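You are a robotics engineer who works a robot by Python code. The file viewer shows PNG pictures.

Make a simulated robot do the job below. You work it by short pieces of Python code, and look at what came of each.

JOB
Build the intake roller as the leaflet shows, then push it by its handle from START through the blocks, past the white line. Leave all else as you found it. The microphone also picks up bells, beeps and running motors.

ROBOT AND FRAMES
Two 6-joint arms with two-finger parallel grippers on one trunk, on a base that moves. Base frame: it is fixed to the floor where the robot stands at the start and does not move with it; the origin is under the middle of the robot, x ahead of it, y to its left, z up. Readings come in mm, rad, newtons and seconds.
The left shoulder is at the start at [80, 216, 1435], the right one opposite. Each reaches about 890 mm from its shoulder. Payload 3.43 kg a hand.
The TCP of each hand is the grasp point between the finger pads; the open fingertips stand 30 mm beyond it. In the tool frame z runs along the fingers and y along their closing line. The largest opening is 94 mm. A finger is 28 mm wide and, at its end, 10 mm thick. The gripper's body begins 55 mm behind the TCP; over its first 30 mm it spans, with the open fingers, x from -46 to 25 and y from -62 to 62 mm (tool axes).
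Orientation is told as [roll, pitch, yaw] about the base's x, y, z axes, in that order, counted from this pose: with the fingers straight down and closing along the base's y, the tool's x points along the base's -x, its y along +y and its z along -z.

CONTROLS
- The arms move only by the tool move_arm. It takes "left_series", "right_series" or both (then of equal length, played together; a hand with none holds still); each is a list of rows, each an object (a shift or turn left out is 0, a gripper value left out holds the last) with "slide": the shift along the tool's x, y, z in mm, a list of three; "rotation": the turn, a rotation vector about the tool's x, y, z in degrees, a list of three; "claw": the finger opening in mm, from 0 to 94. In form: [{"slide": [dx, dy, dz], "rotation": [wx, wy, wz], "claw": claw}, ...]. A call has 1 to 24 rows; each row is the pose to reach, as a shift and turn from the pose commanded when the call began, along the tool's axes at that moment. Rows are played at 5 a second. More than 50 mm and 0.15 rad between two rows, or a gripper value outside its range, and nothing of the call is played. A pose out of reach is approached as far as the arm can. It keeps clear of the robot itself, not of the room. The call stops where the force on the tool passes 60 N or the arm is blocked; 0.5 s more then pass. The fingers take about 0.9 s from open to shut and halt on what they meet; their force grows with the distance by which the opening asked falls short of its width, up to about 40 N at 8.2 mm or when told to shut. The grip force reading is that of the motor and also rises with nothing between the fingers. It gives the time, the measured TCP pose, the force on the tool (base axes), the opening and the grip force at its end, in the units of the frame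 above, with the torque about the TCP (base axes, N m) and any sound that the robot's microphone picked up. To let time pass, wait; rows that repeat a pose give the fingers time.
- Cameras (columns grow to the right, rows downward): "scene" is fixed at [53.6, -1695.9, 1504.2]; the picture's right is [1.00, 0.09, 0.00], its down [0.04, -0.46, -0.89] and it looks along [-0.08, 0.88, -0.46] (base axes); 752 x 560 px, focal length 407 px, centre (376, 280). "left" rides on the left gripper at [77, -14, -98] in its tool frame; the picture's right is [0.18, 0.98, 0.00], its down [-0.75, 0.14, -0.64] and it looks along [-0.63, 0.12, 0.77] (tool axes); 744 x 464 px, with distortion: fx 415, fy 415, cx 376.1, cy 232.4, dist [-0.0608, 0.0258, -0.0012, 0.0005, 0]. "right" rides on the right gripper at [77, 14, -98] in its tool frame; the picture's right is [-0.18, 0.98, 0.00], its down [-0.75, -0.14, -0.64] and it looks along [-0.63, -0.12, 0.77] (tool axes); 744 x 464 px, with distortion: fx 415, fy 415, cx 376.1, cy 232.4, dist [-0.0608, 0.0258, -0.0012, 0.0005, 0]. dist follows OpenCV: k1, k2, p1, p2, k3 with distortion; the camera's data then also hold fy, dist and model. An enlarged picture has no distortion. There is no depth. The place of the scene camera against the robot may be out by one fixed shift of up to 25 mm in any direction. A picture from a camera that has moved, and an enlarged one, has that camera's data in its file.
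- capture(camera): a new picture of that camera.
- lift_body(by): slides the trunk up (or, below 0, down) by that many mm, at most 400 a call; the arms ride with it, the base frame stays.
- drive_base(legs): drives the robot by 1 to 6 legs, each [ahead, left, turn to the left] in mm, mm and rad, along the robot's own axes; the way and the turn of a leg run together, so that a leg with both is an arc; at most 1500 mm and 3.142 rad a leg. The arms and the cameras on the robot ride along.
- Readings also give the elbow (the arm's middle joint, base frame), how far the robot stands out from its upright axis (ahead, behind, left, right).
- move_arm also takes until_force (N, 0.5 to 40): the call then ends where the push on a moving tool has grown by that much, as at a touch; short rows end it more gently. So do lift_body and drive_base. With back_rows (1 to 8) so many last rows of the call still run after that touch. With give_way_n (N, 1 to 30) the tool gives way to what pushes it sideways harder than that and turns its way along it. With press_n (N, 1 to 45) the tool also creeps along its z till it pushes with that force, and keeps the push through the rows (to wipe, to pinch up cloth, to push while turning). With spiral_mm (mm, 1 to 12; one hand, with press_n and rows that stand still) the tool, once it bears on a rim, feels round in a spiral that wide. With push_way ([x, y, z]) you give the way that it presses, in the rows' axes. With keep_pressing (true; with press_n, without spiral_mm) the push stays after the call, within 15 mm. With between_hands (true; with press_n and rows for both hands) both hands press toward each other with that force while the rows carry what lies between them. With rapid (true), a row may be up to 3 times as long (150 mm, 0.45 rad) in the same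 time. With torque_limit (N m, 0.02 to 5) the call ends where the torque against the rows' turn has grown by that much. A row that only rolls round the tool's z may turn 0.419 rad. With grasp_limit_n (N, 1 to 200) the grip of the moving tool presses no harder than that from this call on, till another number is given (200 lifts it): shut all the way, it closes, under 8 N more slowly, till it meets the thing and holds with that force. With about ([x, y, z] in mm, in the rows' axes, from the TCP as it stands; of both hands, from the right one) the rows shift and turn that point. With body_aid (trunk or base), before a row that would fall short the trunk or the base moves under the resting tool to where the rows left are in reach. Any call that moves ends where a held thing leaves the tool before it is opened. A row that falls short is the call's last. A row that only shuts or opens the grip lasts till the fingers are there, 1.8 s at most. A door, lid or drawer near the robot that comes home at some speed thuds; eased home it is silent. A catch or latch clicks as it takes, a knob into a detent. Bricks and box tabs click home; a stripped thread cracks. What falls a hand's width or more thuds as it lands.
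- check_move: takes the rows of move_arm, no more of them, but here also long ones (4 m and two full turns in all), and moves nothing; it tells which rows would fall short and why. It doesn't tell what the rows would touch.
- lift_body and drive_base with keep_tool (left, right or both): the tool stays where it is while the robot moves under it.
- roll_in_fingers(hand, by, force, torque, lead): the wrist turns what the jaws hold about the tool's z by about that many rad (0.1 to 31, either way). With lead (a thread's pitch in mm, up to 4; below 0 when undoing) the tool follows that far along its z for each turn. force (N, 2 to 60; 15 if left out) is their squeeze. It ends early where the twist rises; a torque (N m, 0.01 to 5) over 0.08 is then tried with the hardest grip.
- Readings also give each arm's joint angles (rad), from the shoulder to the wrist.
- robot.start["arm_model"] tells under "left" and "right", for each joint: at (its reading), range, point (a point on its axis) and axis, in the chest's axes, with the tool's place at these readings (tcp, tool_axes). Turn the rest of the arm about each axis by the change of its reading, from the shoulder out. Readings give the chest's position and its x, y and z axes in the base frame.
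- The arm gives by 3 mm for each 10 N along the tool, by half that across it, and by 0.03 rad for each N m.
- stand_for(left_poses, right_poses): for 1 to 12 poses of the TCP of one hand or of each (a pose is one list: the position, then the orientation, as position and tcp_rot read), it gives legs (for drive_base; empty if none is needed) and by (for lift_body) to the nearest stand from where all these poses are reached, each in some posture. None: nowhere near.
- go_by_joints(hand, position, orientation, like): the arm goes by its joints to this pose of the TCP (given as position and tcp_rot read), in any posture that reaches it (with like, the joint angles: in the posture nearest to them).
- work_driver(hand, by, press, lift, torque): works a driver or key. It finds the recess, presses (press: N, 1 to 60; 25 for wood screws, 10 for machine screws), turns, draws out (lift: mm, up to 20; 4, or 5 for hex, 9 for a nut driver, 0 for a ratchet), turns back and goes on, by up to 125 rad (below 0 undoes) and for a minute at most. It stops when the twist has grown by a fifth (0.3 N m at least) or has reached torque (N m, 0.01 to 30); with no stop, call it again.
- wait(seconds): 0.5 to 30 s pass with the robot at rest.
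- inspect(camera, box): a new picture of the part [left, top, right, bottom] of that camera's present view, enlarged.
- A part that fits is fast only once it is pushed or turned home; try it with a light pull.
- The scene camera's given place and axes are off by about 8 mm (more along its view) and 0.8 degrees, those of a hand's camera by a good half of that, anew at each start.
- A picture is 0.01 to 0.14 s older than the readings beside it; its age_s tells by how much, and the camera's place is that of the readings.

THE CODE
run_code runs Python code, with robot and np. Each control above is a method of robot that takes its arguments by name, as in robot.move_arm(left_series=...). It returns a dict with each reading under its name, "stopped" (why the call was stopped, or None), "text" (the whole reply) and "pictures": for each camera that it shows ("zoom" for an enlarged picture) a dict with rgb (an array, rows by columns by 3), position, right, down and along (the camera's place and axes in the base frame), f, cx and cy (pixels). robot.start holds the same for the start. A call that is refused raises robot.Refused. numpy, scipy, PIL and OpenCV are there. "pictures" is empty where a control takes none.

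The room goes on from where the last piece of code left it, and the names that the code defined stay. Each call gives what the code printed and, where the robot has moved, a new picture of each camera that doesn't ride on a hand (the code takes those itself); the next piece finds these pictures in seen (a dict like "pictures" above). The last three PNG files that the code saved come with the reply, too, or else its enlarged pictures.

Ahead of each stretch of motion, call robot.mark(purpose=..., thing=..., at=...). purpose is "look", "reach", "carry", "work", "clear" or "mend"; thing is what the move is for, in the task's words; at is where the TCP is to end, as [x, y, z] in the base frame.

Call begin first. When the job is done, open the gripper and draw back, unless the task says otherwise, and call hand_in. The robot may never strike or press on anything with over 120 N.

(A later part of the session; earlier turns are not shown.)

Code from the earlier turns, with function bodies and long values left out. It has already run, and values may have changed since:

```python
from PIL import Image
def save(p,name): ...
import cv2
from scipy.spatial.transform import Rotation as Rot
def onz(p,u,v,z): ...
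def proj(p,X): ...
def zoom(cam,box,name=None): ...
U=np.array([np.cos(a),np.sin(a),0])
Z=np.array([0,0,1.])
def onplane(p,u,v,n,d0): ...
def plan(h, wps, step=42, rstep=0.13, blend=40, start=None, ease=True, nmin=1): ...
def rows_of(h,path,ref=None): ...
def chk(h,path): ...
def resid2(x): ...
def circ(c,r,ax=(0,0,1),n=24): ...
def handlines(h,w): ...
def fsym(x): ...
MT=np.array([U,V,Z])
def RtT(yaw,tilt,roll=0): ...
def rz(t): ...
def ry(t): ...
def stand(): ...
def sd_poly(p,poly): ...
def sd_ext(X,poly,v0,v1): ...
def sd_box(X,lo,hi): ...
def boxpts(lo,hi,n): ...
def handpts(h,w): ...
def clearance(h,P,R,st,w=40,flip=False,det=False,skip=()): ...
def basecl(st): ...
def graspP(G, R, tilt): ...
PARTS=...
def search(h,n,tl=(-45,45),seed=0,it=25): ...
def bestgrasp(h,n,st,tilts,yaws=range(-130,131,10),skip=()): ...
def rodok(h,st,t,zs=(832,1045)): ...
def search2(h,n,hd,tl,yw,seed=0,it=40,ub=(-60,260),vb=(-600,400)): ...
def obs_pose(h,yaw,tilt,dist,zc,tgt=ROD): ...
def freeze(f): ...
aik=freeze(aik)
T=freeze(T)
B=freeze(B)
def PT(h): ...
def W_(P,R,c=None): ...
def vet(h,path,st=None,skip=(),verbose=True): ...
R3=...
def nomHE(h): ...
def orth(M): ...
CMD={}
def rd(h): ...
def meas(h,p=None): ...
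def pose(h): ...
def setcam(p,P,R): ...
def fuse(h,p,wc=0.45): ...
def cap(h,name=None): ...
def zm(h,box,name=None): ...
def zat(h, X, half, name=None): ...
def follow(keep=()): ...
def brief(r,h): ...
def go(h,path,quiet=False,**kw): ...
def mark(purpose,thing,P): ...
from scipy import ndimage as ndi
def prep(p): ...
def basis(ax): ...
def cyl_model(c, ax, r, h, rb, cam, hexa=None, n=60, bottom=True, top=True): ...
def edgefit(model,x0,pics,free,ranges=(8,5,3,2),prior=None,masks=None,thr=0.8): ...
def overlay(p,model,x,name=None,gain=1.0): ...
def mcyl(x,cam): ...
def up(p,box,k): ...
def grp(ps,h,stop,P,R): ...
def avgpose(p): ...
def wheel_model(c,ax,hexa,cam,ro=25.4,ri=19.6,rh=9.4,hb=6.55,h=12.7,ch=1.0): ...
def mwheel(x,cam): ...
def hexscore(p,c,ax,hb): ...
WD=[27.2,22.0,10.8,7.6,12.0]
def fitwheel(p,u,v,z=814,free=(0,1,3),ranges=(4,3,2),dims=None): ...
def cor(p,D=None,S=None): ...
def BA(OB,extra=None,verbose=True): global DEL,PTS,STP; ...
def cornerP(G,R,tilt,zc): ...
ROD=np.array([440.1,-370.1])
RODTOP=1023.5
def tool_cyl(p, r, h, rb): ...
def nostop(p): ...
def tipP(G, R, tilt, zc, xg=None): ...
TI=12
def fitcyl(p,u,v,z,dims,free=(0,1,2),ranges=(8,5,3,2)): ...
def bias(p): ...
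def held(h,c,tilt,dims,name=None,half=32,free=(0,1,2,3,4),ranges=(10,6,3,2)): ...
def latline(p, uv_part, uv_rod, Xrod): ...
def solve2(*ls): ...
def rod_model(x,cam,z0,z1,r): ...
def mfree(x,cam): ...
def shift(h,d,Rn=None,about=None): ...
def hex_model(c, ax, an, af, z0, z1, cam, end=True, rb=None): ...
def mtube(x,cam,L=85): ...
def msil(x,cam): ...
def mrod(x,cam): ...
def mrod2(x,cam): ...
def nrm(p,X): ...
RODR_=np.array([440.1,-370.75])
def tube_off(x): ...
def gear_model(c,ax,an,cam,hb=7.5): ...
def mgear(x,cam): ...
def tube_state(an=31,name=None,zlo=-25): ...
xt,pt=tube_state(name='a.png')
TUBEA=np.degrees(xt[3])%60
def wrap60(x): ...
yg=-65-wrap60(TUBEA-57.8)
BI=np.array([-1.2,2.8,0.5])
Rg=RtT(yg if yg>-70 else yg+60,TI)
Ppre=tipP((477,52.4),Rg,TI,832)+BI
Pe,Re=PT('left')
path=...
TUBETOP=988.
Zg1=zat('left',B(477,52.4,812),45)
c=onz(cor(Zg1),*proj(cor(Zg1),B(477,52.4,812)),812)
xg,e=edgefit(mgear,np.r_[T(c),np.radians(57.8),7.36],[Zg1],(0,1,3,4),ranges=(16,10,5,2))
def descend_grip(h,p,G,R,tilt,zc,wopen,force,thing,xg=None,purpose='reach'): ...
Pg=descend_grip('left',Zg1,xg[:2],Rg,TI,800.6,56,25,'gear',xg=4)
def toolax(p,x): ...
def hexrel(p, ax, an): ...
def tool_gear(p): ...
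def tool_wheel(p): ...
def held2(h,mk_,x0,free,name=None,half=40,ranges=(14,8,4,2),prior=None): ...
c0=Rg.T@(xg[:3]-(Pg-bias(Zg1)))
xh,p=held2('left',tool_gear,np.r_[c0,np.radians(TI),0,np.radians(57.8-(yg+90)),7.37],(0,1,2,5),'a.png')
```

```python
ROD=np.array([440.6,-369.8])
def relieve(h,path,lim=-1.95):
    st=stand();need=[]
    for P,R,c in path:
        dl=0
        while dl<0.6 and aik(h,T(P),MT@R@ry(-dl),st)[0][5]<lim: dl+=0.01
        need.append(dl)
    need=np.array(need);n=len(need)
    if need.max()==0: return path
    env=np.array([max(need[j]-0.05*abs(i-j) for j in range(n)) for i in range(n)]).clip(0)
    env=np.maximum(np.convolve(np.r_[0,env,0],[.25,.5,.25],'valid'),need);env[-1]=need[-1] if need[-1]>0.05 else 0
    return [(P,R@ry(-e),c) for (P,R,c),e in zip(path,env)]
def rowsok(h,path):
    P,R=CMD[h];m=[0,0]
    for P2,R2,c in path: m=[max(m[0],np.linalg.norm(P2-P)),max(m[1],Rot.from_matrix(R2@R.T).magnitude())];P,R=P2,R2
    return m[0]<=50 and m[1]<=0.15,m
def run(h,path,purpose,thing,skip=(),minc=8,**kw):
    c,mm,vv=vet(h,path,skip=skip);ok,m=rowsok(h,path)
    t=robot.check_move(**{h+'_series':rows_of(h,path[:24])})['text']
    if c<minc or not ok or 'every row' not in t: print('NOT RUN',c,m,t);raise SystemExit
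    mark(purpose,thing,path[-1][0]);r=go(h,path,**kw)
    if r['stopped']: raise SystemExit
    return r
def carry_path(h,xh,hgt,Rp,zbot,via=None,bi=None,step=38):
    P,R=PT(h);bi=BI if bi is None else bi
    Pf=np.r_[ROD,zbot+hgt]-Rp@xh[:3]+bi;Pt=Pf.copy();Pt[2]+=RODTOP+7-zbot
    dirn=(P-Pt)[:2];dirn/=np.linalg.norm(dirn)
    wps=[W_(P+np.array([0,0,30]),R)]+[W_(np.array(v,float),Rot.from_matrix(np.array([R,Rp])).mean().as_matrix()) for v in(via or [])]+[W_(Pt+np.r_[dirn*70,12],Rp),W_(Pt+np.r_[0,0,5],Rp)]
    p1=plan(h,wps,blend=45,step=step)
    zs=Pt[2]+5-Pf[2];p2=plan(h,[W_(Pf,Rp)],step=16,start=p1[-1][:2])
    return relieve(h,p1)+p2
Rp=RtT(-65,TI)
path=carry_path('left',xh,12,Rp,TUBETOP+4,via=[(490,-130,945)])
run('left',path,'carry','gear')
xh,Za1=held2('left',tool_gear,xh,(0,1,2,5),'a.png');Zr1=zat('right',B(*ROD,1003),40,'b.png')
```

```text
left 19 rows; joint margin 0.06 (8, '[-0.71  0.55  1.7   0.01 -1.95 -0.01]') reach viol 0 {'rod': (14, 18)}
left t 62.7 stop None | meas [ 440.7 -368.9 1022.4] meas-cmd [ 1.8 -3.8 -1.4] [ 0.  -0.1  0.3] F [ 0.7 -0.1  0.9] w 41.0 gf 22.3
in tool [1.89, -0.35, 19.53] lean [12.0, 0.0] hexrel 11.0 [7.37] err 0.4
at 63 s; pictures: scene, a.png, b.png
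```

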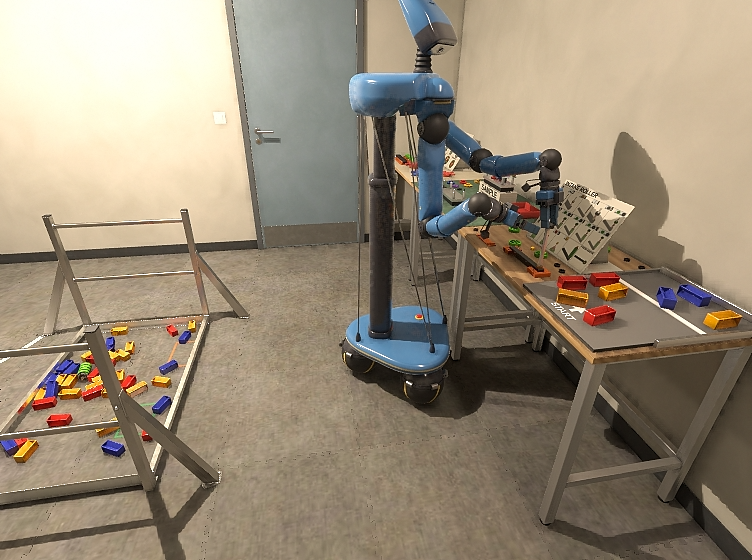

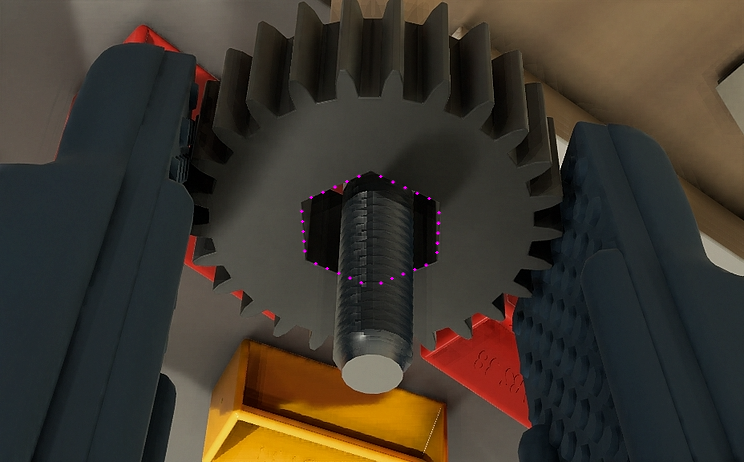

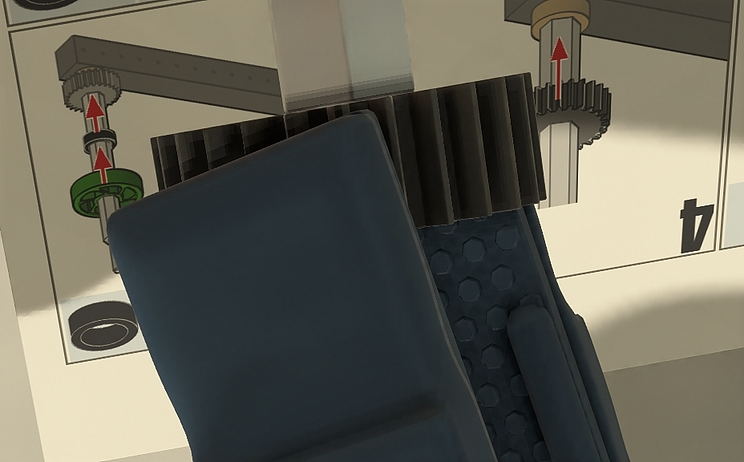

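```python
lr=latline(Zr1,(341,105),(348.5,100),ROD);ll=latline(Za1,proj(cor(Za1),Za1['P']+Za1['R']@xh[:3]),(373,373),ROD);off=solve2(lr,ll);print(lr,ll,off)
qz=cor(Zr1);print('gear z',[T(onplane(qz,u,v,U,440.)) for u,v in((531,72),(545,200),(151,138))])
P0_,Rn=shift('left',[-off[0]*.8,-off[1]*.8,0])
mark('carry','gear',B(*(P0_-[0,0,55])))
r=go('left',[W_(P0_+np.array([0,0,-z]),Rn,0) for z in(0,.8,1.8,3,4.5,6.5,9,13,17)],until_force=6)
Zr1=zat('right',B(*ROD,990),40,'b.png');xh,Za1=held2('left',tool_gear,xh,(0,1,2,5),'a.png')
```

```text
(array([-0.1,  1. ]), np.float64(-0.8746445840556538), np.float64(0.3851799265480397)) (array([0.8, 0.6]), np.float64(-0.782650692942334), np.float64(-19.555737719571262)) [-0.3 -0.9]
gear z [array([ 440. , -349.9,  989.5]), array([ 440. , -350.1, 1003.2]), array([ 440. , -391.7,  989.7])]
left t 64.9 stop None | meas [ 440.9 -366.7 1006.6] meas-cmd [ 1.8 -2.4 -0.2] [ 0.  -0.1  0.3] F [-0.4  0.4  0.6] w 41.0 gf 22.9
in tool [1.57, -0.17, 20.25] lean [12.0, 0.0] hexrel 11.2 [7.37] err 0.29
at 65 s; pictures: scene, b.png, a.png
```

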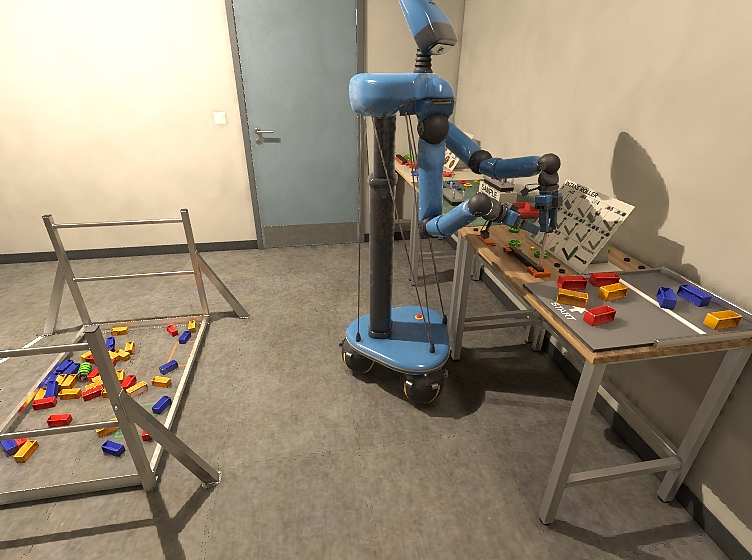

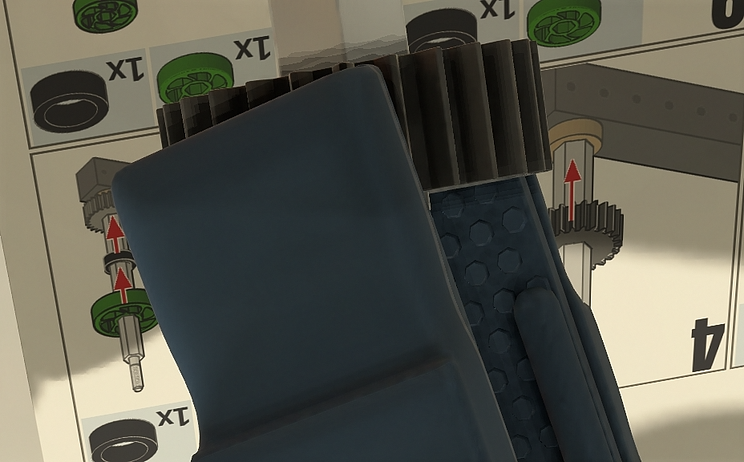

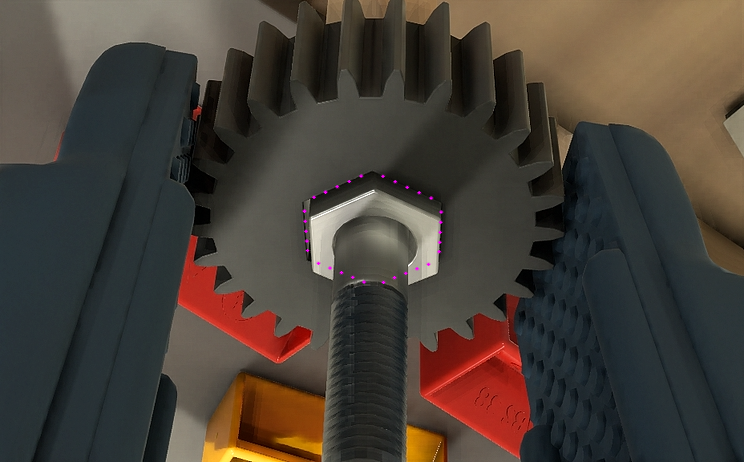

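```python
def lower_release(h,thing,ztcp=977.5,wopen=56):
    P,R=PT(h);Pd=np.r_[P[:2],min(ztcp,P[2])]
    path=plan(h,[W_(Pd,R,0)],step=14) if P[2]-Pd[2]>0.5 else []
    if path:
        r=go(h,path)
        if r['stopped']: raise SystemExit
    mark('clear',thing,B(*Pd));go(h,[W_(Pd,R,wopen)])
def away_path(h,Ppre,Rg,wopen,via=None,back=80,up=14):
    P,R=PT(h);hd=-R[:,0].copy();hd[2]=0;hd/=np.linalg.norm(hd)
    wps=[W_(P-hd*back+np.array([0,0,up]),R)]+[W_(np.array(v,float),Rot.from_matrix(np.array([R,Rg])).mean().as_matrix(),wopen) for v in(via or [])]+[W_(Ppre,Rg,wopen)]
    return relieve(h,plan(h,wps,blend=50))
lower_release('left','gear')
Rg=RtT(-45,TI);Ppre=tipP((391,114),Rg,TI,830)+BI
run('left',away_path('left',Ppre,Rg,44,via=[(405,-40,915)]),'reach','first spacer')
Zp=zat('left',B(391,114,808),45,'a.png');zoom('scene',[510,235,570,285],'b.png');xt,pt=tube_state(zlo=-25)
```

```text
left t 66.1 stop None | meas [ 441.  -367.2  977. ] meas-cmd [ 1.9 -2.8 -0.5] [-0.  -0.1  0.3] F [-0.4 -1.   0.2] w 41.0 gf 22.6
left t 66.8 stop None | meas [ 441.  -367.1  976.5] meas-cmd [ 1.8 -2.7 -1. ] [ 0.  -0.1  0.3] F [-1.1  0.2  0.3] w 55.5 gf 0.1
  > heard: thud
left 14 rows; joint margin 0.06 (7, '[-0.71  0.15  2.08 -0.   -1.95  0.01]') reach viol 0 {'rod': (18, 0)}
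left t 70.0 stop None | meas [390.5 113.  862.9] meas-cmd [ 0.4 -3.4  0.3] [ 0.1  0.  -0.1] F [ 0.3 -0.2  0.1] w 44.7 gf 0.0
tube v -370.12 angle 36.4 err 0.43
at 70 s; pictures: scene, a.png, b.png
```

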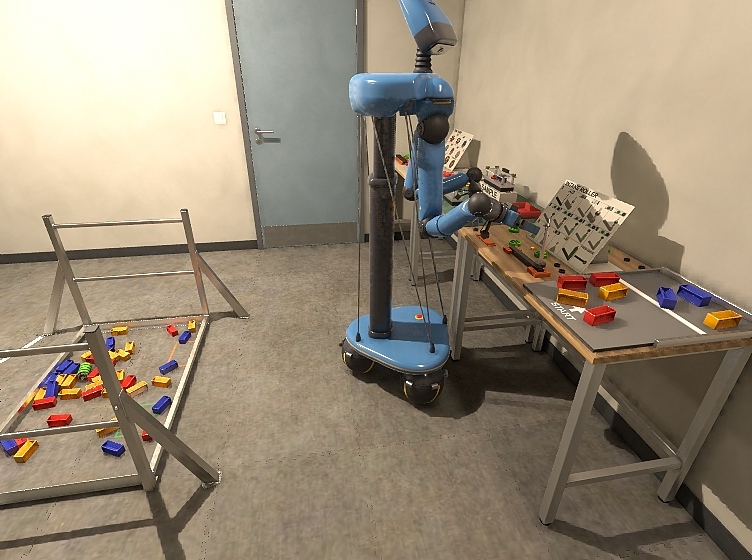

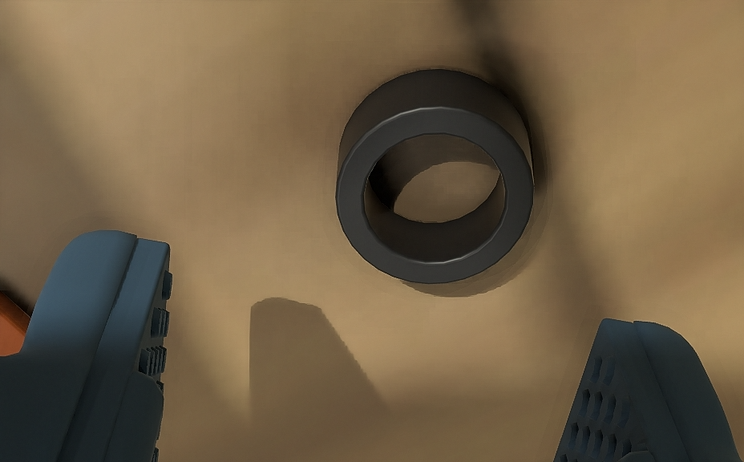

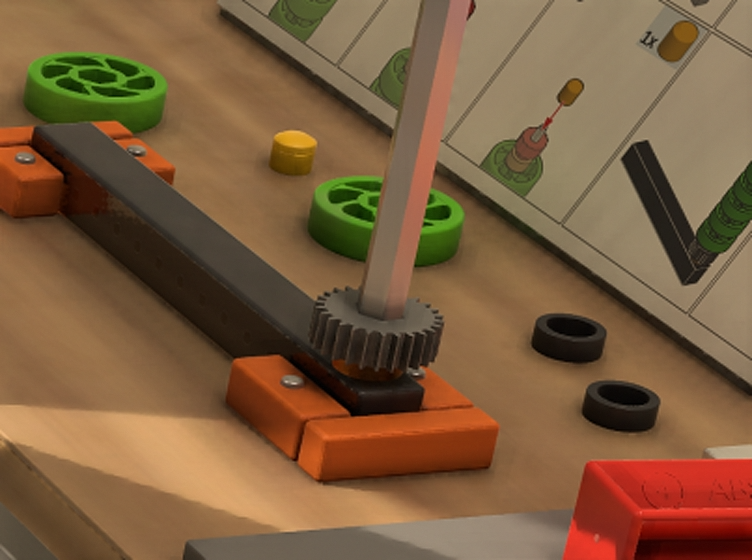

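```python
x,e=fitcyl(Zp,434,196,808.3,[12,9,8.5],(0,1,3,4,5));print(np.round(x,2).tolist(),e);overlay(Zp,mcyl,x,'a.png')
SPC=list(x[3:])
Pg=descend_grip('left',Zp,x[:2],Rg,TI,800.0,38,20,'first spacer')
c0=Rg.T@(x[:3]-(Pg-bias(Zp)));c0[1]=-.2
xh,p=held('left',c0,TI,SPC,'b.png',free=(0,1,2,3))
```

```text
[391.51, 120.94, 808.3, 11.88, 8.3, 8.71] 0.34353589237424215
left t 73.3 stop None | meas [390.9 120.2 832.2] meas-cmd [-0.7 -2.5 -0.1] [0.3 0.2 0.3] F [-0.3  0.1  0.5] w 23.1 gf 18.7
in tool [4.58, -0.36, 23.0] lean [12.0, 0.0] [11.88, 8.3, 8.71] err 0.54
at 73 s; pictures: scene, a.png, b.png
```

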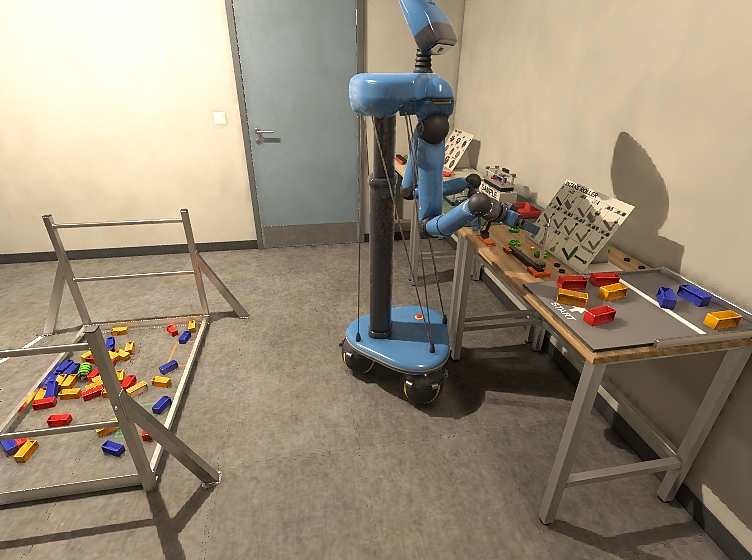

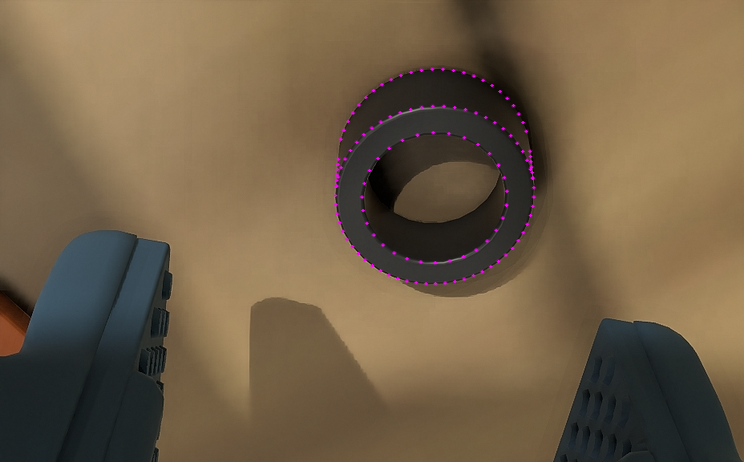

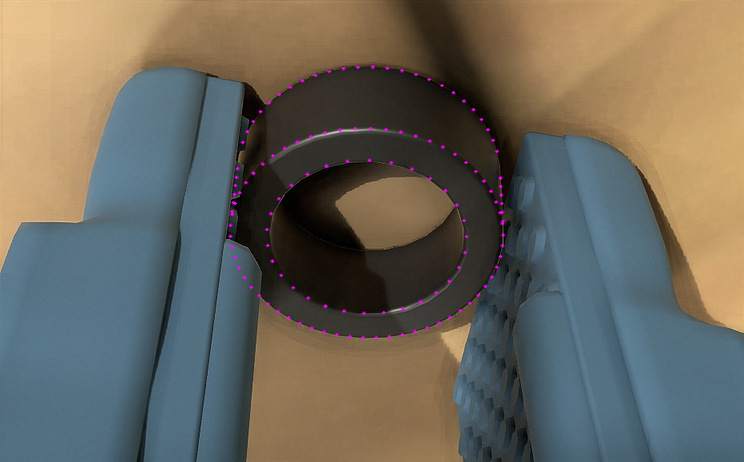

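```python
BIR=np.array([-1.0,3.4,1.0])
def occl(pt_tool_pic):
    P,R,w=pt_tool_pic['P'],pt_tool_pic['R'],pt_tool_pic['w']
    def m(Pm,q):
        o=R.T@(q['position']-P);X=(Pm-P)@R;out=np.zeros(len(X),bool)
        for t in np.linspace(.01,.3,40):
            Y=X+(o-X)*t;out|=(abs(Y[:,0])<15.5)&(Y[:,2]<31.5)&(abs(Y[:,1])>w/2-.5)&(abs(Y[:,1])<w/2+16)
        return out
    return m
def rodtop_px(p):
    def m(x,cam):
        Pm,Tm=cyl_model(B(x[0],x[1],RODTOP),Z,x[2],0,0,cam,n=36,bottom=False);return Pm[:36],Tm[:36]
    best=None;q=cor(p);im=np.asarray(p['rgb']).astype(float)
    for du in np.arange(-3,3.1,.5):
        for dv in np.arange(-3,3.1,.5):
            c=B(ROD[0]+du,ROD[1]+dv,RODTOP);ui=proj(q,circ(c,2.6,n=20));uo=proj(q,circ(c,3.4,n=20))
            gi=np.stack([ndi.map_coordinates(im[:,:,k],[ui[:,1],ui[:,0]],order=1,mode='nearest') for k in range(3)],1);go_=np.stack([ndi.map_coordinates(im[:,:,k],[uo[:,1],uo[:,0]],order=1,mode='nearest') for k in range(3)],1)
            sc=np.mean(np.sqrt(np.linalg.norm(gi-go_,axis=1)))-np.sqrt(gi.std(0).mean())
            if best is None or sc>best[0]: best=(sc,du,dv)
    x,e=edgefit(m,np.r_[ROD+best[1:],3.0],[p],(0,1,2),ranges=(5,3,2));return proj(q,B(x[0],x[1],RODTOP)),x,m
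def align(h,oh,xh,Za,dims,hgt,names=('a.png','b.png'),rodref=None):
    # part (top centre xh[:3] in the tool) against the rod: own camera and watching camera
    c=Za['P']+Za['R']@xh[:3];Zt=zat(h,B(*ROD,RODTOP-6),40);uv,xr,mr=rodtop_px(Zt)
    ct=Zt['P']+Zt['R']@xh[:3];own=T(ct)[:2]-xr[:2];n1=nrm(Zt,ROD)
    im=overlay(Zt,mr,xr,None,1.2);cv2.circle(im,tuple(int(k) for k in proj(cor(Zt),ct)),3,(0,255,255),-1);Image.fromarray(im).save(names[0])
    Zo=zat(oh,c-Z*hgt/2,dims[0]+22);n2=nrm(Zo,ROD);ax=toolax(Za,xh)
    def mo(x,cam):
        Pm,Tm=cyl_model(c+B(*n2,0)*x[0]+Z*x[1],ax,dims[0],hgt,0,cam,n=60,top=False)
        P2,T2=cyl_model(c+B(*n2,0)*x[0]+Z*x[1]+ax*0,ax,dims[0],0,0,cam,n=60,top=False)
        return np.vstack([Pm,Pm[-12:],Pm[-12:],P2[:-12]]),np.vstack([Tm,Tm[-12:],Tm[-12:],T2[:-12]])
    xo,e=edgefit(mo,[0,0],[Zo],(0,1),ranges=(18,10,5,2),masks=[occl(Za)]);overlay(Zo,mo,xo,names[1],1.3)
    lat=n2@(T(c)[:2]-(RODR_ if rodref is None else rodref))+xo[0];off=solve2((n1,n1@own),(n2,lat))
    print('own-camera offset',np.round(own,2).tolist(),'tip r',round(xr[2],2),'two-camera offset',np.round(off,2).tolist(),'part bottom z',round(c[2]+xo[1]-hgt,1),'(pose',round(c[2]-hgt,1),')')
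    return off,own,c[2]+xo[1]-hgt
RODR_=np.array([440.1,-370.1])
path=carry_path('left',xh,8.5,Rp,TUBETOP+3,via=[(430,-110,940)],bi=BIR)
run('left',path,'carry','first spacer')
xh,Za1=held('left',xh[:3],12,SPC,'c.png',free=(0,1,2,3));off,own,zb=align('left','right',xh,Za1,SPC,8.5)
```

```text
left 21 rows; joint margin 0.06 (5, '[-0.62  0.07  2.15 -0.   -1.95  0.  ]') reach viol 0 {'rod': (15, 20)}
left t 77.9 stop None | meas [ 441.7 -368.4 1023.8] meas-cmd [ 1.9 -2.5 -0.1] [-0.   0.1  0.2] F [-0.4  0.1  0.1] w 23.1 gf 18.5
in tool [4.77, -0.5, 22.33] lean [13.0, 0.0] [11.88, 8.3, 8.71] err 0.65
own-camera offset [-0.35, 1.34] tip r 3.0 two-camera offset [-1.24, 2.7] part bottom z 991.0 (pose 992.5 )
at 78 s; pictures: scene, c.png, a.png, b.png
```

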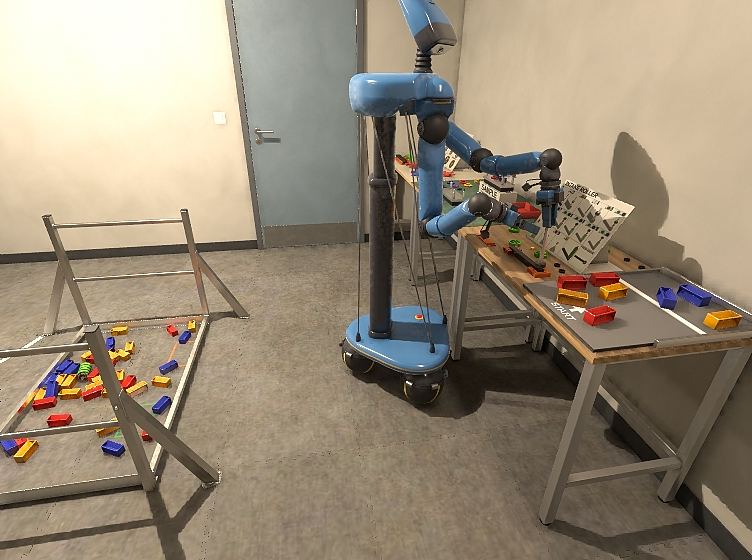

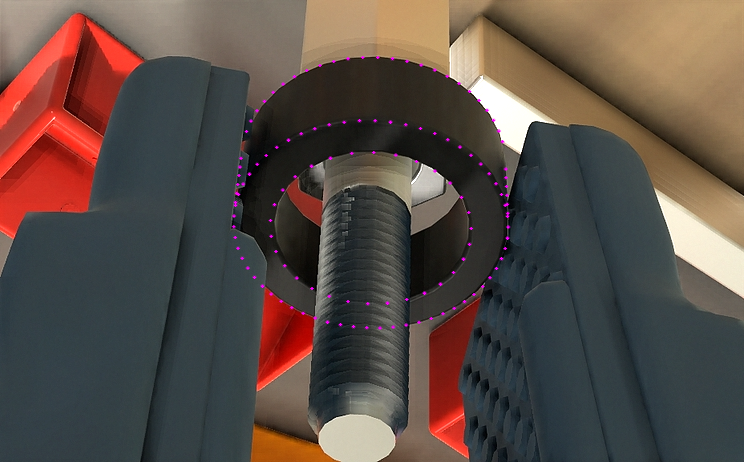

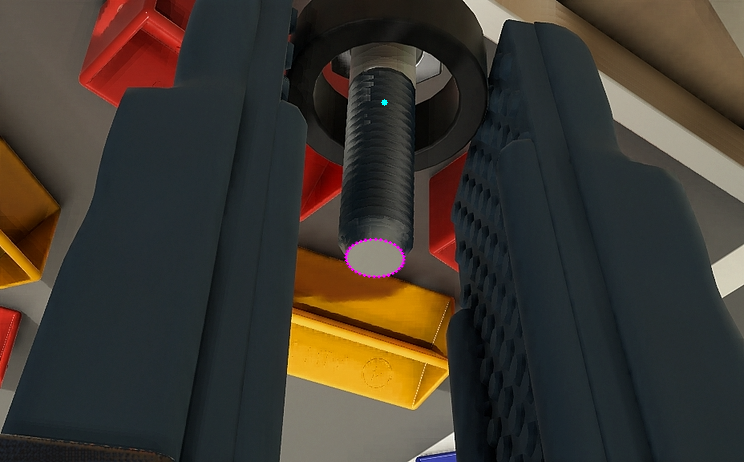

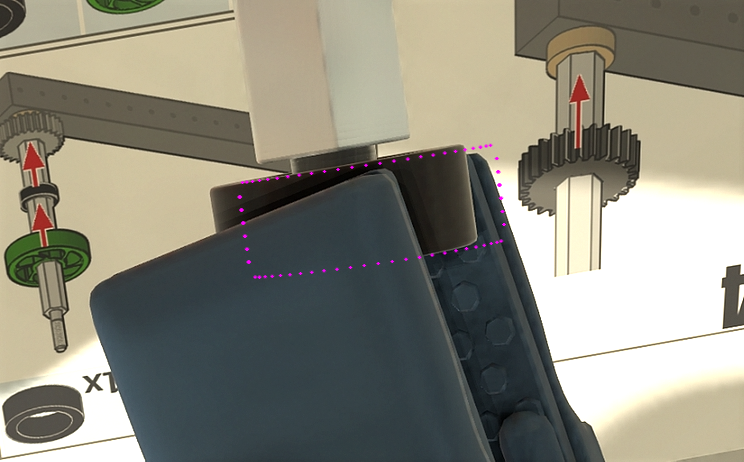

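```python
def feed(h,off,gap,depth,thing,force=6,Rn=None,about=None):
    P0_,Rn=shift(h,[-off[0]*.8,-off[1]*.8,0],Rn,about)
    zs=[0.3*gap,gap-0.2]+[gap+k for k in(1,2.4,4.2,6.5,9.5,13,17,21) if k<=depth+1.5]
    mark('carry',thing,B(*(P0_-[0,0,zs[-1]])))
    r=go(h,[W_(P0_+np.array([0,0,-z]),Rn,0) for z in zs],until_force=force)
    if r['stopped'] or np.linalg.norm(r[h+'_wrist_force'])>4: raise SystemExit
feed('left',[.35,.4],2.5,9,'first spacer')
lower_release('left','first spacer',wopen=40)
WH=dict(wB=(492.2,-82.6,36.2),wC=(573.7,80.3,14),wD=(711.2,80.9,41.7),wE=(809.2,95.5,0),wA=(539.9,-220,30))
def pick_heading(an,nat,place=-65):
    return min((place-wrap60(TUBEA-an)+k for k in(-60,0,60,120)),key=lambda y:abs(y-nat))
yg=pick_heading(36.2,-55);print(yg)
Rg=RtT(yg,TI);Ppre=tipP(WH['wB'],Rg,TI,834)+BI
run('left',away_path('left',Ppre,Rg,76,back=70),'reach','first wheel')
def see_wheel(h,n,name='a.png'):
    p=zat(h,B(*WH[n][:2],813.5),50);c=B(*WH[n][:2],813.5)
    x,e=edgefit(mwheel,np.r_[T(c),np.radians(WH[n][2]),WD],[p],(0,1),ranges=(20,12,6))
    x[3]=hexscore(p,B(*x[:3]),Z,7.5)
    x,e=edgefit(mwheel,x,[p],(0,1,2,3,8),ranges=(6,3,2));print(np.round(x,2).tolist(),'hex',round(np.degrees(x[3])%60,1),'err',round(e,2));overlay(p,mwheel,x,name,1.3);return x,p
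WD=[27.35,22.15,11.52,7.49,13.5]
xw,Zp=see_wheel('left','wB');zoom('scene',[510,235,570,285],'b.png');None
```

```text
left t 79.7 stop None | meas [ 441.9 -369.3 1011.2] meas-cmd [ 2.4 -3.  -0.7] [0.  0.  0.2] F [ 0.6  0.5 -0.5] w 23.1 gf 18.1
left t 80.9 stop None | meas [ 440.9 -368.5  976.2] meas-cmd [ 1.4 -2.2 -1.3] [0.  0.  0.2] F [ 0.4  0.5 -0.9] w 23.1 gf 18.1
left t 81.6 stop None | meas [ 440.4 -369.1  976.3] meas-cmd [ 0.9 -2.8 -1.2] [0.1 0.1 0.2] F [-0.8  0.4  0.5] w 40.0 gf 0.1
  > heard: thud
-65.19330971964149
left 10 rows; joint margin 0.13 (4, '[-0.78  0.55  1.54  0.01 -1.88 -0.06]') reach viol 0 {'rod': (17, 0)}
left t 84.6 stop None | meas [491.9 -82.6 867.4] meas-cmd [ 0.7 -2.4  0.7] [0.2 0.1 0.3] F [ 0.7 -0.6  0.8] w 76.1 gf 0.2
[493.08, -82.36, 813.44, 0.62, 27.35, 22.15, 11.52, 7.49, 14.93] hex 35.6 err 0.31
at 85 s; pictures: scene, a.png, b.png
```

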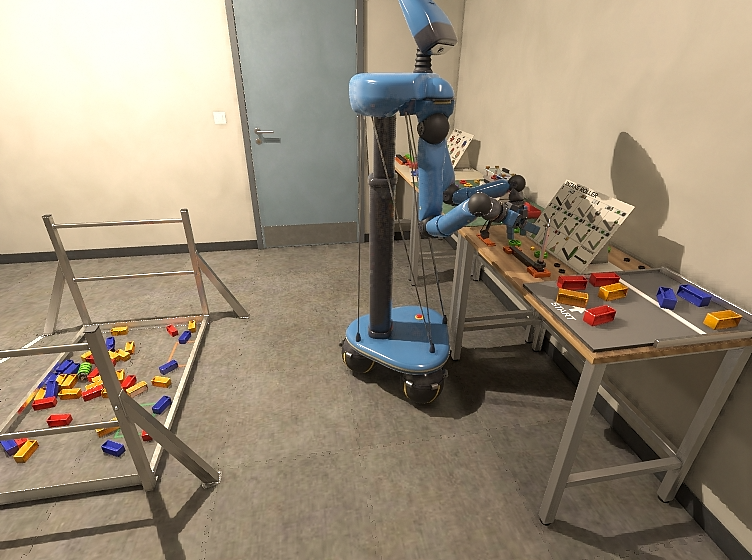

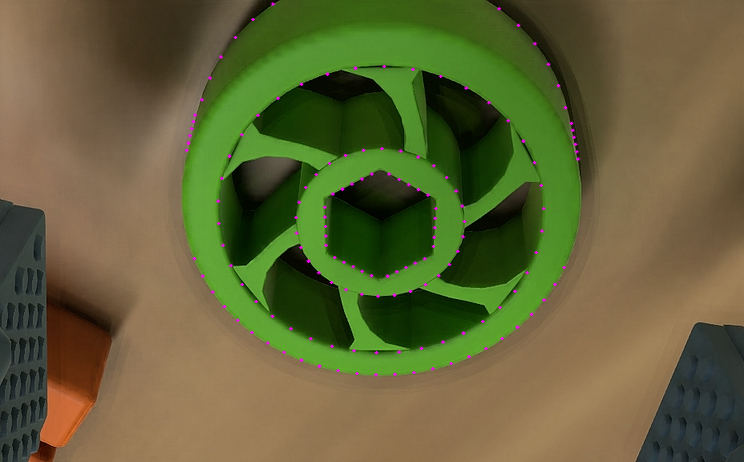

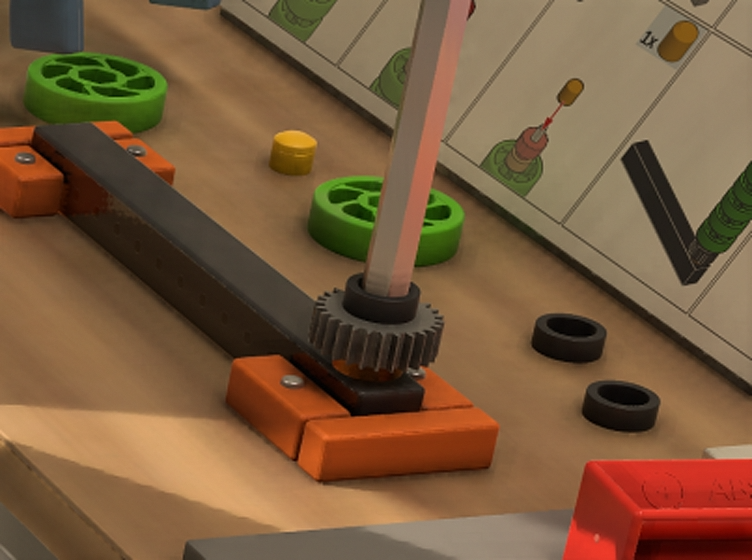

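```python
WD=[27.35,22.15,11.52,7.49,14.9]
def grab_wheel(h,xw,Zp,Rg,yg,thing,tilt=TI):
    Pg=descend_grip(h,Zp,xw[:2],Rg,tilt,800.8,68,25,thing,xg=4*np.sign(tilt))
    c0=Rg.T@(xw[:3]-(Pg-bias(Zp)));c0[1]=-.2
    return held2(h,tool_wheel,np.r_[c0,np.radians(tilt),0,xw[3]-np.radians(yg+90)],(0,1,2,3,5),'c.png',half=45)
def place_heading(xh,nat=-65): return nat+wrap60(TUBEA-(nat+90+np.degrees(xh[5])))
def align(h,oh,xh,Za,r_,hgt,names=('a.png','b.png'),rodref=None,ch=0.6):
    c=Za['P']+Za['R']@xh[:3];Zt=zat(h,B(*ROD,RODTOP-6),40);uv,xr,mr=rodtop_px(Zt)
    ct=Zt['P']+Zt['R']@xh[:3];own=T(ct)[:2]-xr[:2];n1=nrm(Zt,ROD)
    im=overlay(Zt,mr,xr,None,1.2);cv2.circle(im,tuple(int(k) for k in proj(cor(Zt),ct)),3,(0,255,255),-1);Image.fromarray(im).save(names[0])
    Zo=zat(oh,c-Z*hgt/2,r_+18);n2=nrm(Zo,ROD);ax=toolax(Za,xh);q=cor(Zo);im=prep(Zo);nb=B(*n2,0)
    def mo(x,cam):
        cc=c+nb*x[0]+Z*x[1];w=cam-cc;w-=ax*(w@ax);dd=np.linalg.norm(w);w/=dd;n=np.cross(ax,w);Ps=[];Ts=[]
        for sg in(1,-1):
            for z in np.linspace(ch+.2,min(hgt-1,max(2.4,hgt*.3)),10): Ps.append(cc-ax*(hgt-z)+r_*(sg*n*np.sqrt(1-(r_/dd)**2)+w*r_/dd));Ts.append(ax)
        for t in np.r_[np.linspace(-1.15,-.75,5),np.linspace(.75,1.15,5)]: rr=np.cos(t)*w+np.sin(t)*n;Ps.append(cc-ax*hgt+(r_-ch)*rr);Ts.append(np.cross(ax,rr))
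        return np.array(Ps),np.array(Ts)
    best=None
    for dl in np.arange(-3,3.01,.15):
        for dz in np.arange(-3.5,2.01,.25):
            Pm,Tm=mo([dl,dz],q['position']);uv=proj(q,Pm);tv=proj(q,Pm+.1*Tm)-uv;nv=np.c_[-tv[:,1],tv[:,0]];nv/=np.linalg.norm(nv,axis=1)[:,None]
            A_,B_=uv+1.5*nv,uv-1.5*nv;g_=np.linalg.norm(np.stack([ndi.map_coordinates(im[:,:,k],[A_[:,1],A_[:,0]],order=1,mode='nearest')-ndi.map_coordinates(im[:,:,k],[B_[:,1],B_[:,0]],order=1,mode='nearest') for k in range(3)]),axis=0)
            sc=np.log(g_+2).sum()
            if best is None or sc>best[0]: best=(sc,dl,dz)
    xo,e=edgefit(mo,best[1:],[Zo],(0,1),ranges=(3,2));overlay(Zo,mo,xo,names[1],1.3)
    lat=n2@(T(c)[:2]-(RODR_ if rodref is None else rodref))+xo[0];off=solve2((n1,n1@own),(n2,lat))
    print('own-camera offset',np.round(own,2).tolist(),'tip r',round(xr[2],2),'two-camera offset',np.round(off,2).tolist(),'part bottom z',round(c[2]+xo[1]-hgt,1),'(pose',round(c[2]-hgt,1),')')
    return off,own,c[2]+xo[1]-hgt
xh,p=grab_wheel('left',xw,Zp,Rg,yg,'first wheel')
xt,pt=tube_state();TUBEA=np.degrees(xt[3])%60
yp=place_heading(xh);Rp=RtT(yp,TI);print('place heading',yp)
BIR=np.array([-1.2,3.1,1.3])
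run('left',carry_path('left',xh,15,Rp,TUBETOP+3,bi=BIR),'carry','first wheel')
xh,Za1=held2('left',tool_wheel,xh,(0,1,2,3,5),'c.png',half=45);off,own,zb=align('left','right',xh,Za1,27.35,15,ch=1.2)
```

```text
left t 87.2 stop None | meas [492.5 -81.9 833.1] meas-cmd [ 0.8 -2.3  0.1] [0.3 0.1 0.4] F [-0.7  0.   0.7] w 52.7 gf 22.3
in tool [3.96, -0.2, 19.13] lean [11.4, 0.0] hexrel 10.5 [] err 0.35
tube v -369.94 angle 39.9 err 0.55
place heading -60.60552664192247
left 16 rows; joint margin 0.06 (7, '[-0.79  0.73  1.52 -0.   -1.95  0.01]') reach viol 0 {'rod': (16, 15)}
left t 90.7 stop None | meas [ 440.2 -369.5 1026.4] meas-cmd [ 0.7 -3.  -0.4] [-0.2 -0.1  0.5] F [-0.3  0.5 -0.4] w 52.7 gf 22.7
in tool [3.88, -0.19, 19.17] lean [11.2, 0.0] hexrel 10.8 [] err 0.37
own-camera offset [-1.54, 0.67] tip r 3.0 two-camera offset [-1.24, 0.3] part bottom z 992.3 (pose 991.8 )
at 91 s; pictures: scene, c.png, a.png, b.png
```

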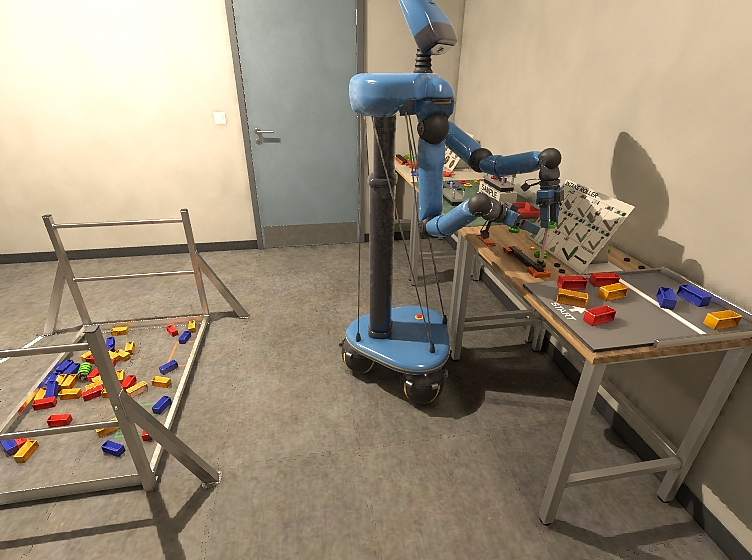

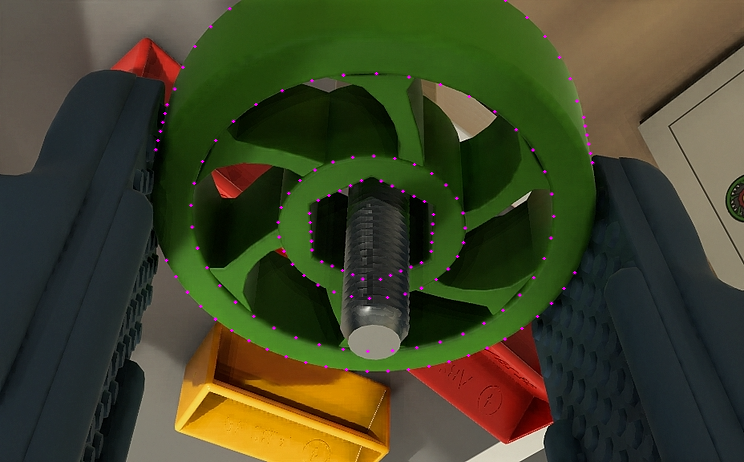

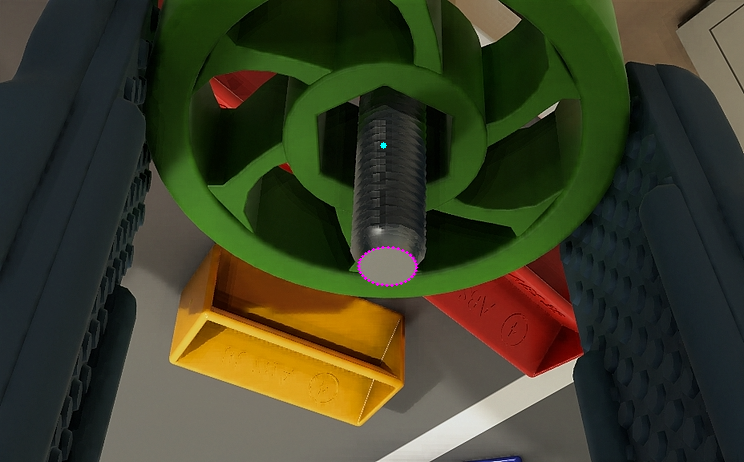

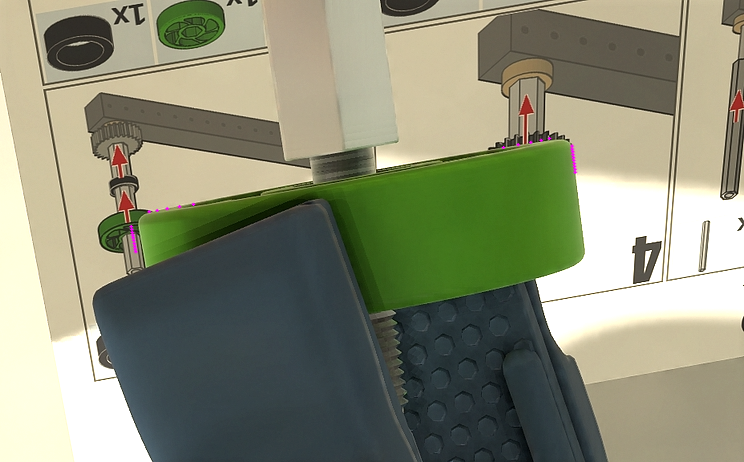

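```python
import inspect as _i
feed('left',[-1.7,1.0],3.8,15,'first wheel')
lower_release('left','first wheel',ztcp=972,wopen=68)
zoom('scene',[510,225,580,285],'b.png')
for n in('spf1','spf2'):
    for y in(-90,-70,-50,-30):
        R=RtT(y,16);o=clearance('left',tipP(PARTS[n],R,16,800),R,stand(),40,det=True);print(n,y,round(o[2]),round(o[1],2),{k:round(v) for k,v in o[3].items() if v<40})
for t in(12,16,20,24):
    for y in(-80,-60,-45):
        R=RtT(y,t);o=clearance('left',tipP((828,-3),R,t,800),R,stand(),40,det=True);print('spB',t,y,round(o[2]),round(o[1],2),{k:round(v) for k,v in o[3].items() if v<40})
for n in('spf1','spf2','wA','cap'):
    for y in(-60,-30,0):
        R=RtT(y,8);o=clearance('right',tipP(PARTS[n],R,8,800),R,stand(),40,det=True);print('right',n,y,round(o[2]),round(o[1],2),{k:round(v) for k,v in o[3].items() if v<40})
```

```text
left t 92.5 stop stopped in row 7 (left hand): the force on the tool changed by as much as was asked; the commanded pose now lies on the row's line, as far along as the tool got | meas [ 442.1 -370.3 1022.3] meas-cmd [0. 0. 0.] [-0.1 -0.1  0.4] F [-0.4  0.4  0.3] w 52.7 gf 22.6
  > stopped in row 7 (left hand): the force on the tool changed by as much as was asked; the commanded pose now lies on the row's line, as far along as the tool got
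Traceback (most recent call last):
  File "code73", line 2, in <module>
    feed('left',[-1.7,1.0],3.8,15,'first wheel')
    ~~~~^^^^^^^^^^^^^^^^^^^^^^^^^^^^^^^^^^^^^^^^
  File "code71", line 6, in feed
    if r['stopped'] or np.linalg.norm(r[h+'_wrist_force'])>4: raise SystemExit
                                                              ^^^^^^^^^^^^^^^^
SystemExit
at 93 s; pictures: scene
```

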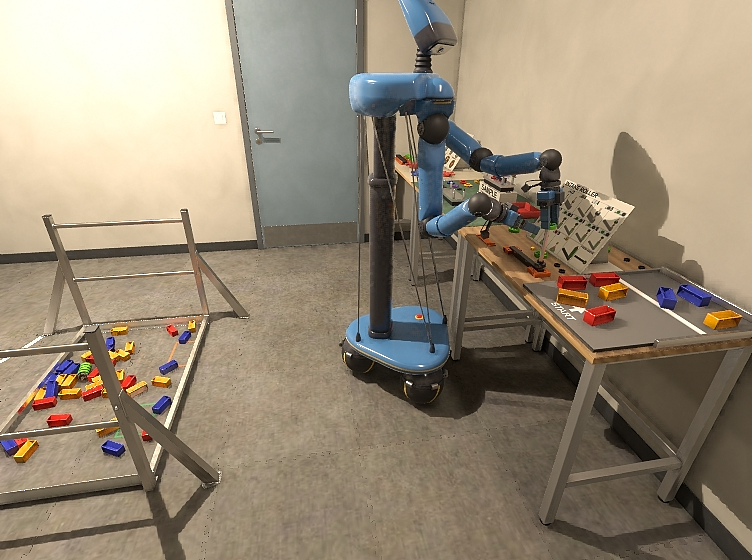

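```python
xh,Za1=held2('left',tool_wheel,xh,(0,1,2,3,5),'c.png',half=45);off,own,zb=align('left','right',xh,Za1,27.0,15,ch=1.2)
xt,pt=tube_state(name='c.png');print('wheel hex abs',(yp+90+np.degrees(xh[5]))%60)
```

```text
in tool [3.87, -0.18, 19.2] lean [11.2, 0.0] hexrel 10.9 [] err 0.42
own-camera offset [0.51, -0.87] tip r 2.98 two-camera offset [0.2, -0.48] part bottom z 988.9 (pose 987.3 )
tube v -370.43 angle 34.9 err 0.7
wheel hex abs 40.294990275906926
at 93 s; pictures: a.png, b.png, c.png
```

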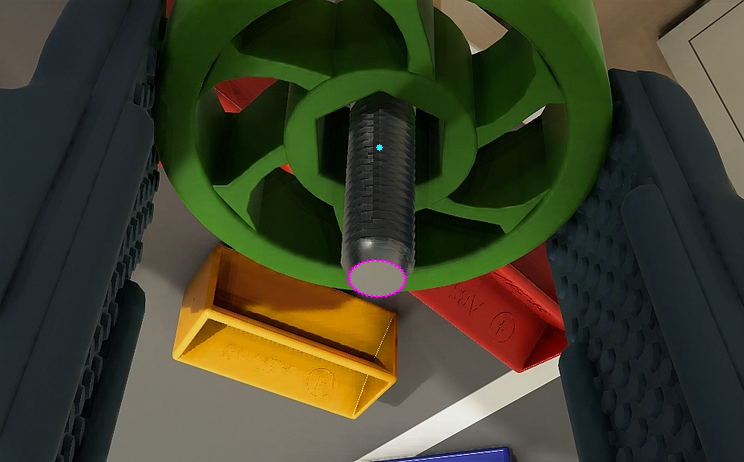

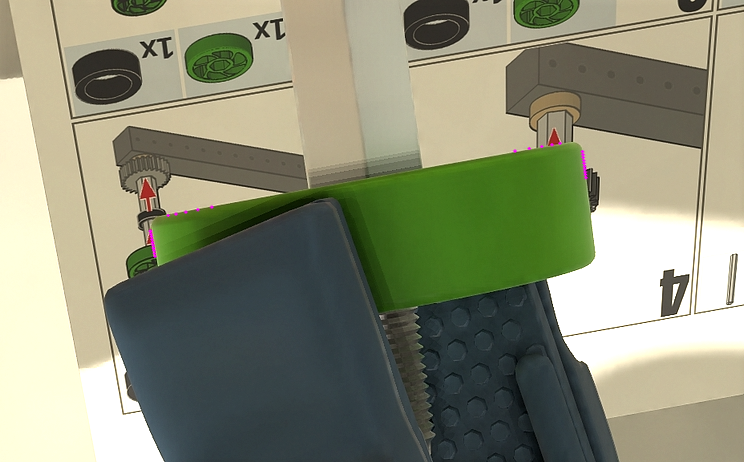

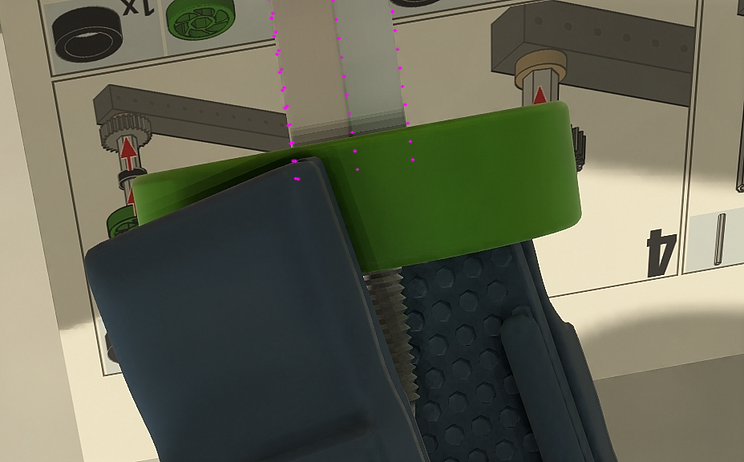

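```python
FROZEN={'right':(R3['P'].copy(),R3['R'].copy())}
_fuse0=fuse
def fuse(h,p,wc=0.45):
    _fuse0(h,p,wc)
    if h in FROZEN: setcam(p,*FROZEN[h])
def profile(p,c,n,zs,half=10,res=0.02):
    # mean colour profile across the vertical through c, along the horizontal n (base frame)
    q=cor(p);ss=np.arange(-half,half,res);im=prep(p);acc=[]
    for z in zs:
        uv=proj(q,np.r_[c[:2],z]+np.outer(ss,n));acc.append(np.stack([ndi.map_coordinates(im[:,:,k],[uv[:,1],uv[:,0]],order=1,mode='nearest') for k in range(3)],1))
    acc=np.array(acc);g_=np.linalg.norm(np.gradient(acc,axis=1),axis=2)/res
    return ss,np.median(g_,0),np.median(acc,0)
def peak(ss,g_,lo,hi):
    m=(ss>=lo)&(ss<=hi);i=np.argmax(np.where(m,g_,-1));return ss[i],g_[i]
def tube_meas(cam,zs=None,name=None,p=None):
    zs=np.linspace(TUBETOP-16,TUBETOP-3,24) if zs is None else zs
    p=p or zat(cam,B(*ROD,zs.mean()),22);n2=nrm(p,ROD);ss,g_,col=profile(p,B(*ROD,0),B(*n2,0),zs)
    (l_,gl),(r_,gr)=peak(ss,g_,-9.6,-6),peak(ss,g_,6,9.6);c=(l_+r_)/2
    from scipy.signal import find_peaks
    pk=[(round(ss[i]-c,2),round(g_[i])) for i in find_peaks(g_,height=4,distance=12)[0]]
    m_,gm=peak(ss,g_,c-4.3,c+4.3);los=np.degrees(np.arctan2(-n2[0],n2[1]))+180
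    an=(los-np.degrees(np.arcsin((m_-c)/8.0/1.03))-30)%60
    print(cam,'tube centre',round(c,2),'width',round(r_-l_,2),'edge',round(m_-c,2),'angle',round(an,1),pk)
    if name: save(p,name)
    return n2,c,an
tr_=tube_meas('right',name='a.png');ts_=tube_meas('scene',zs=np.linspace(930,975,40),name='b.png')
for cam in('right','scene'):
    p=zat(cam,B(*ROD,992),42);n2=nrm(p,ROD);ss,g_,col=profile(p,B(*ROD,0),B(*n2,0),np.linspace(990.5,993,8),half=31);print(cam,peak(ss,g_,-30,-25),peak(ss,g_,25,30))
save(p,'c.png')
```

```text
right tube centre -0.08 width 13.84 edge 0.3 angle 36.4 [(np.float64(-7.52), 5), (np.float64(-7.28), 19), (np.float64(-6.92), 30), (np.float64(-0.04), 39), (np.float64(0.3), 43), (np.float64(0.98), 4), (np.float64(6.92), 30), (np.float64(7.22), 5)]
scene tube centre -0.76 width 15.0 edge -1.32 angle 34.5 [(np.float64(-7.84), 9), (np.float64(-7.5), 13), (np.float64(-1.32), 21), (np.float64(6.22), 27), (np.float64(7.5), 49)]
right (np.float64(-28.64000000000005), np.float32(190.91043)) (np.float64(26.27999999999878), np.float32(128.14442))
scene (np.float64(-27.520000000000074), np.float32(45.59205)) (np.float64(25.959999999998786), np.float32(74.69451))
at 93 s; pictures: a.png, b.png, c.png
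```

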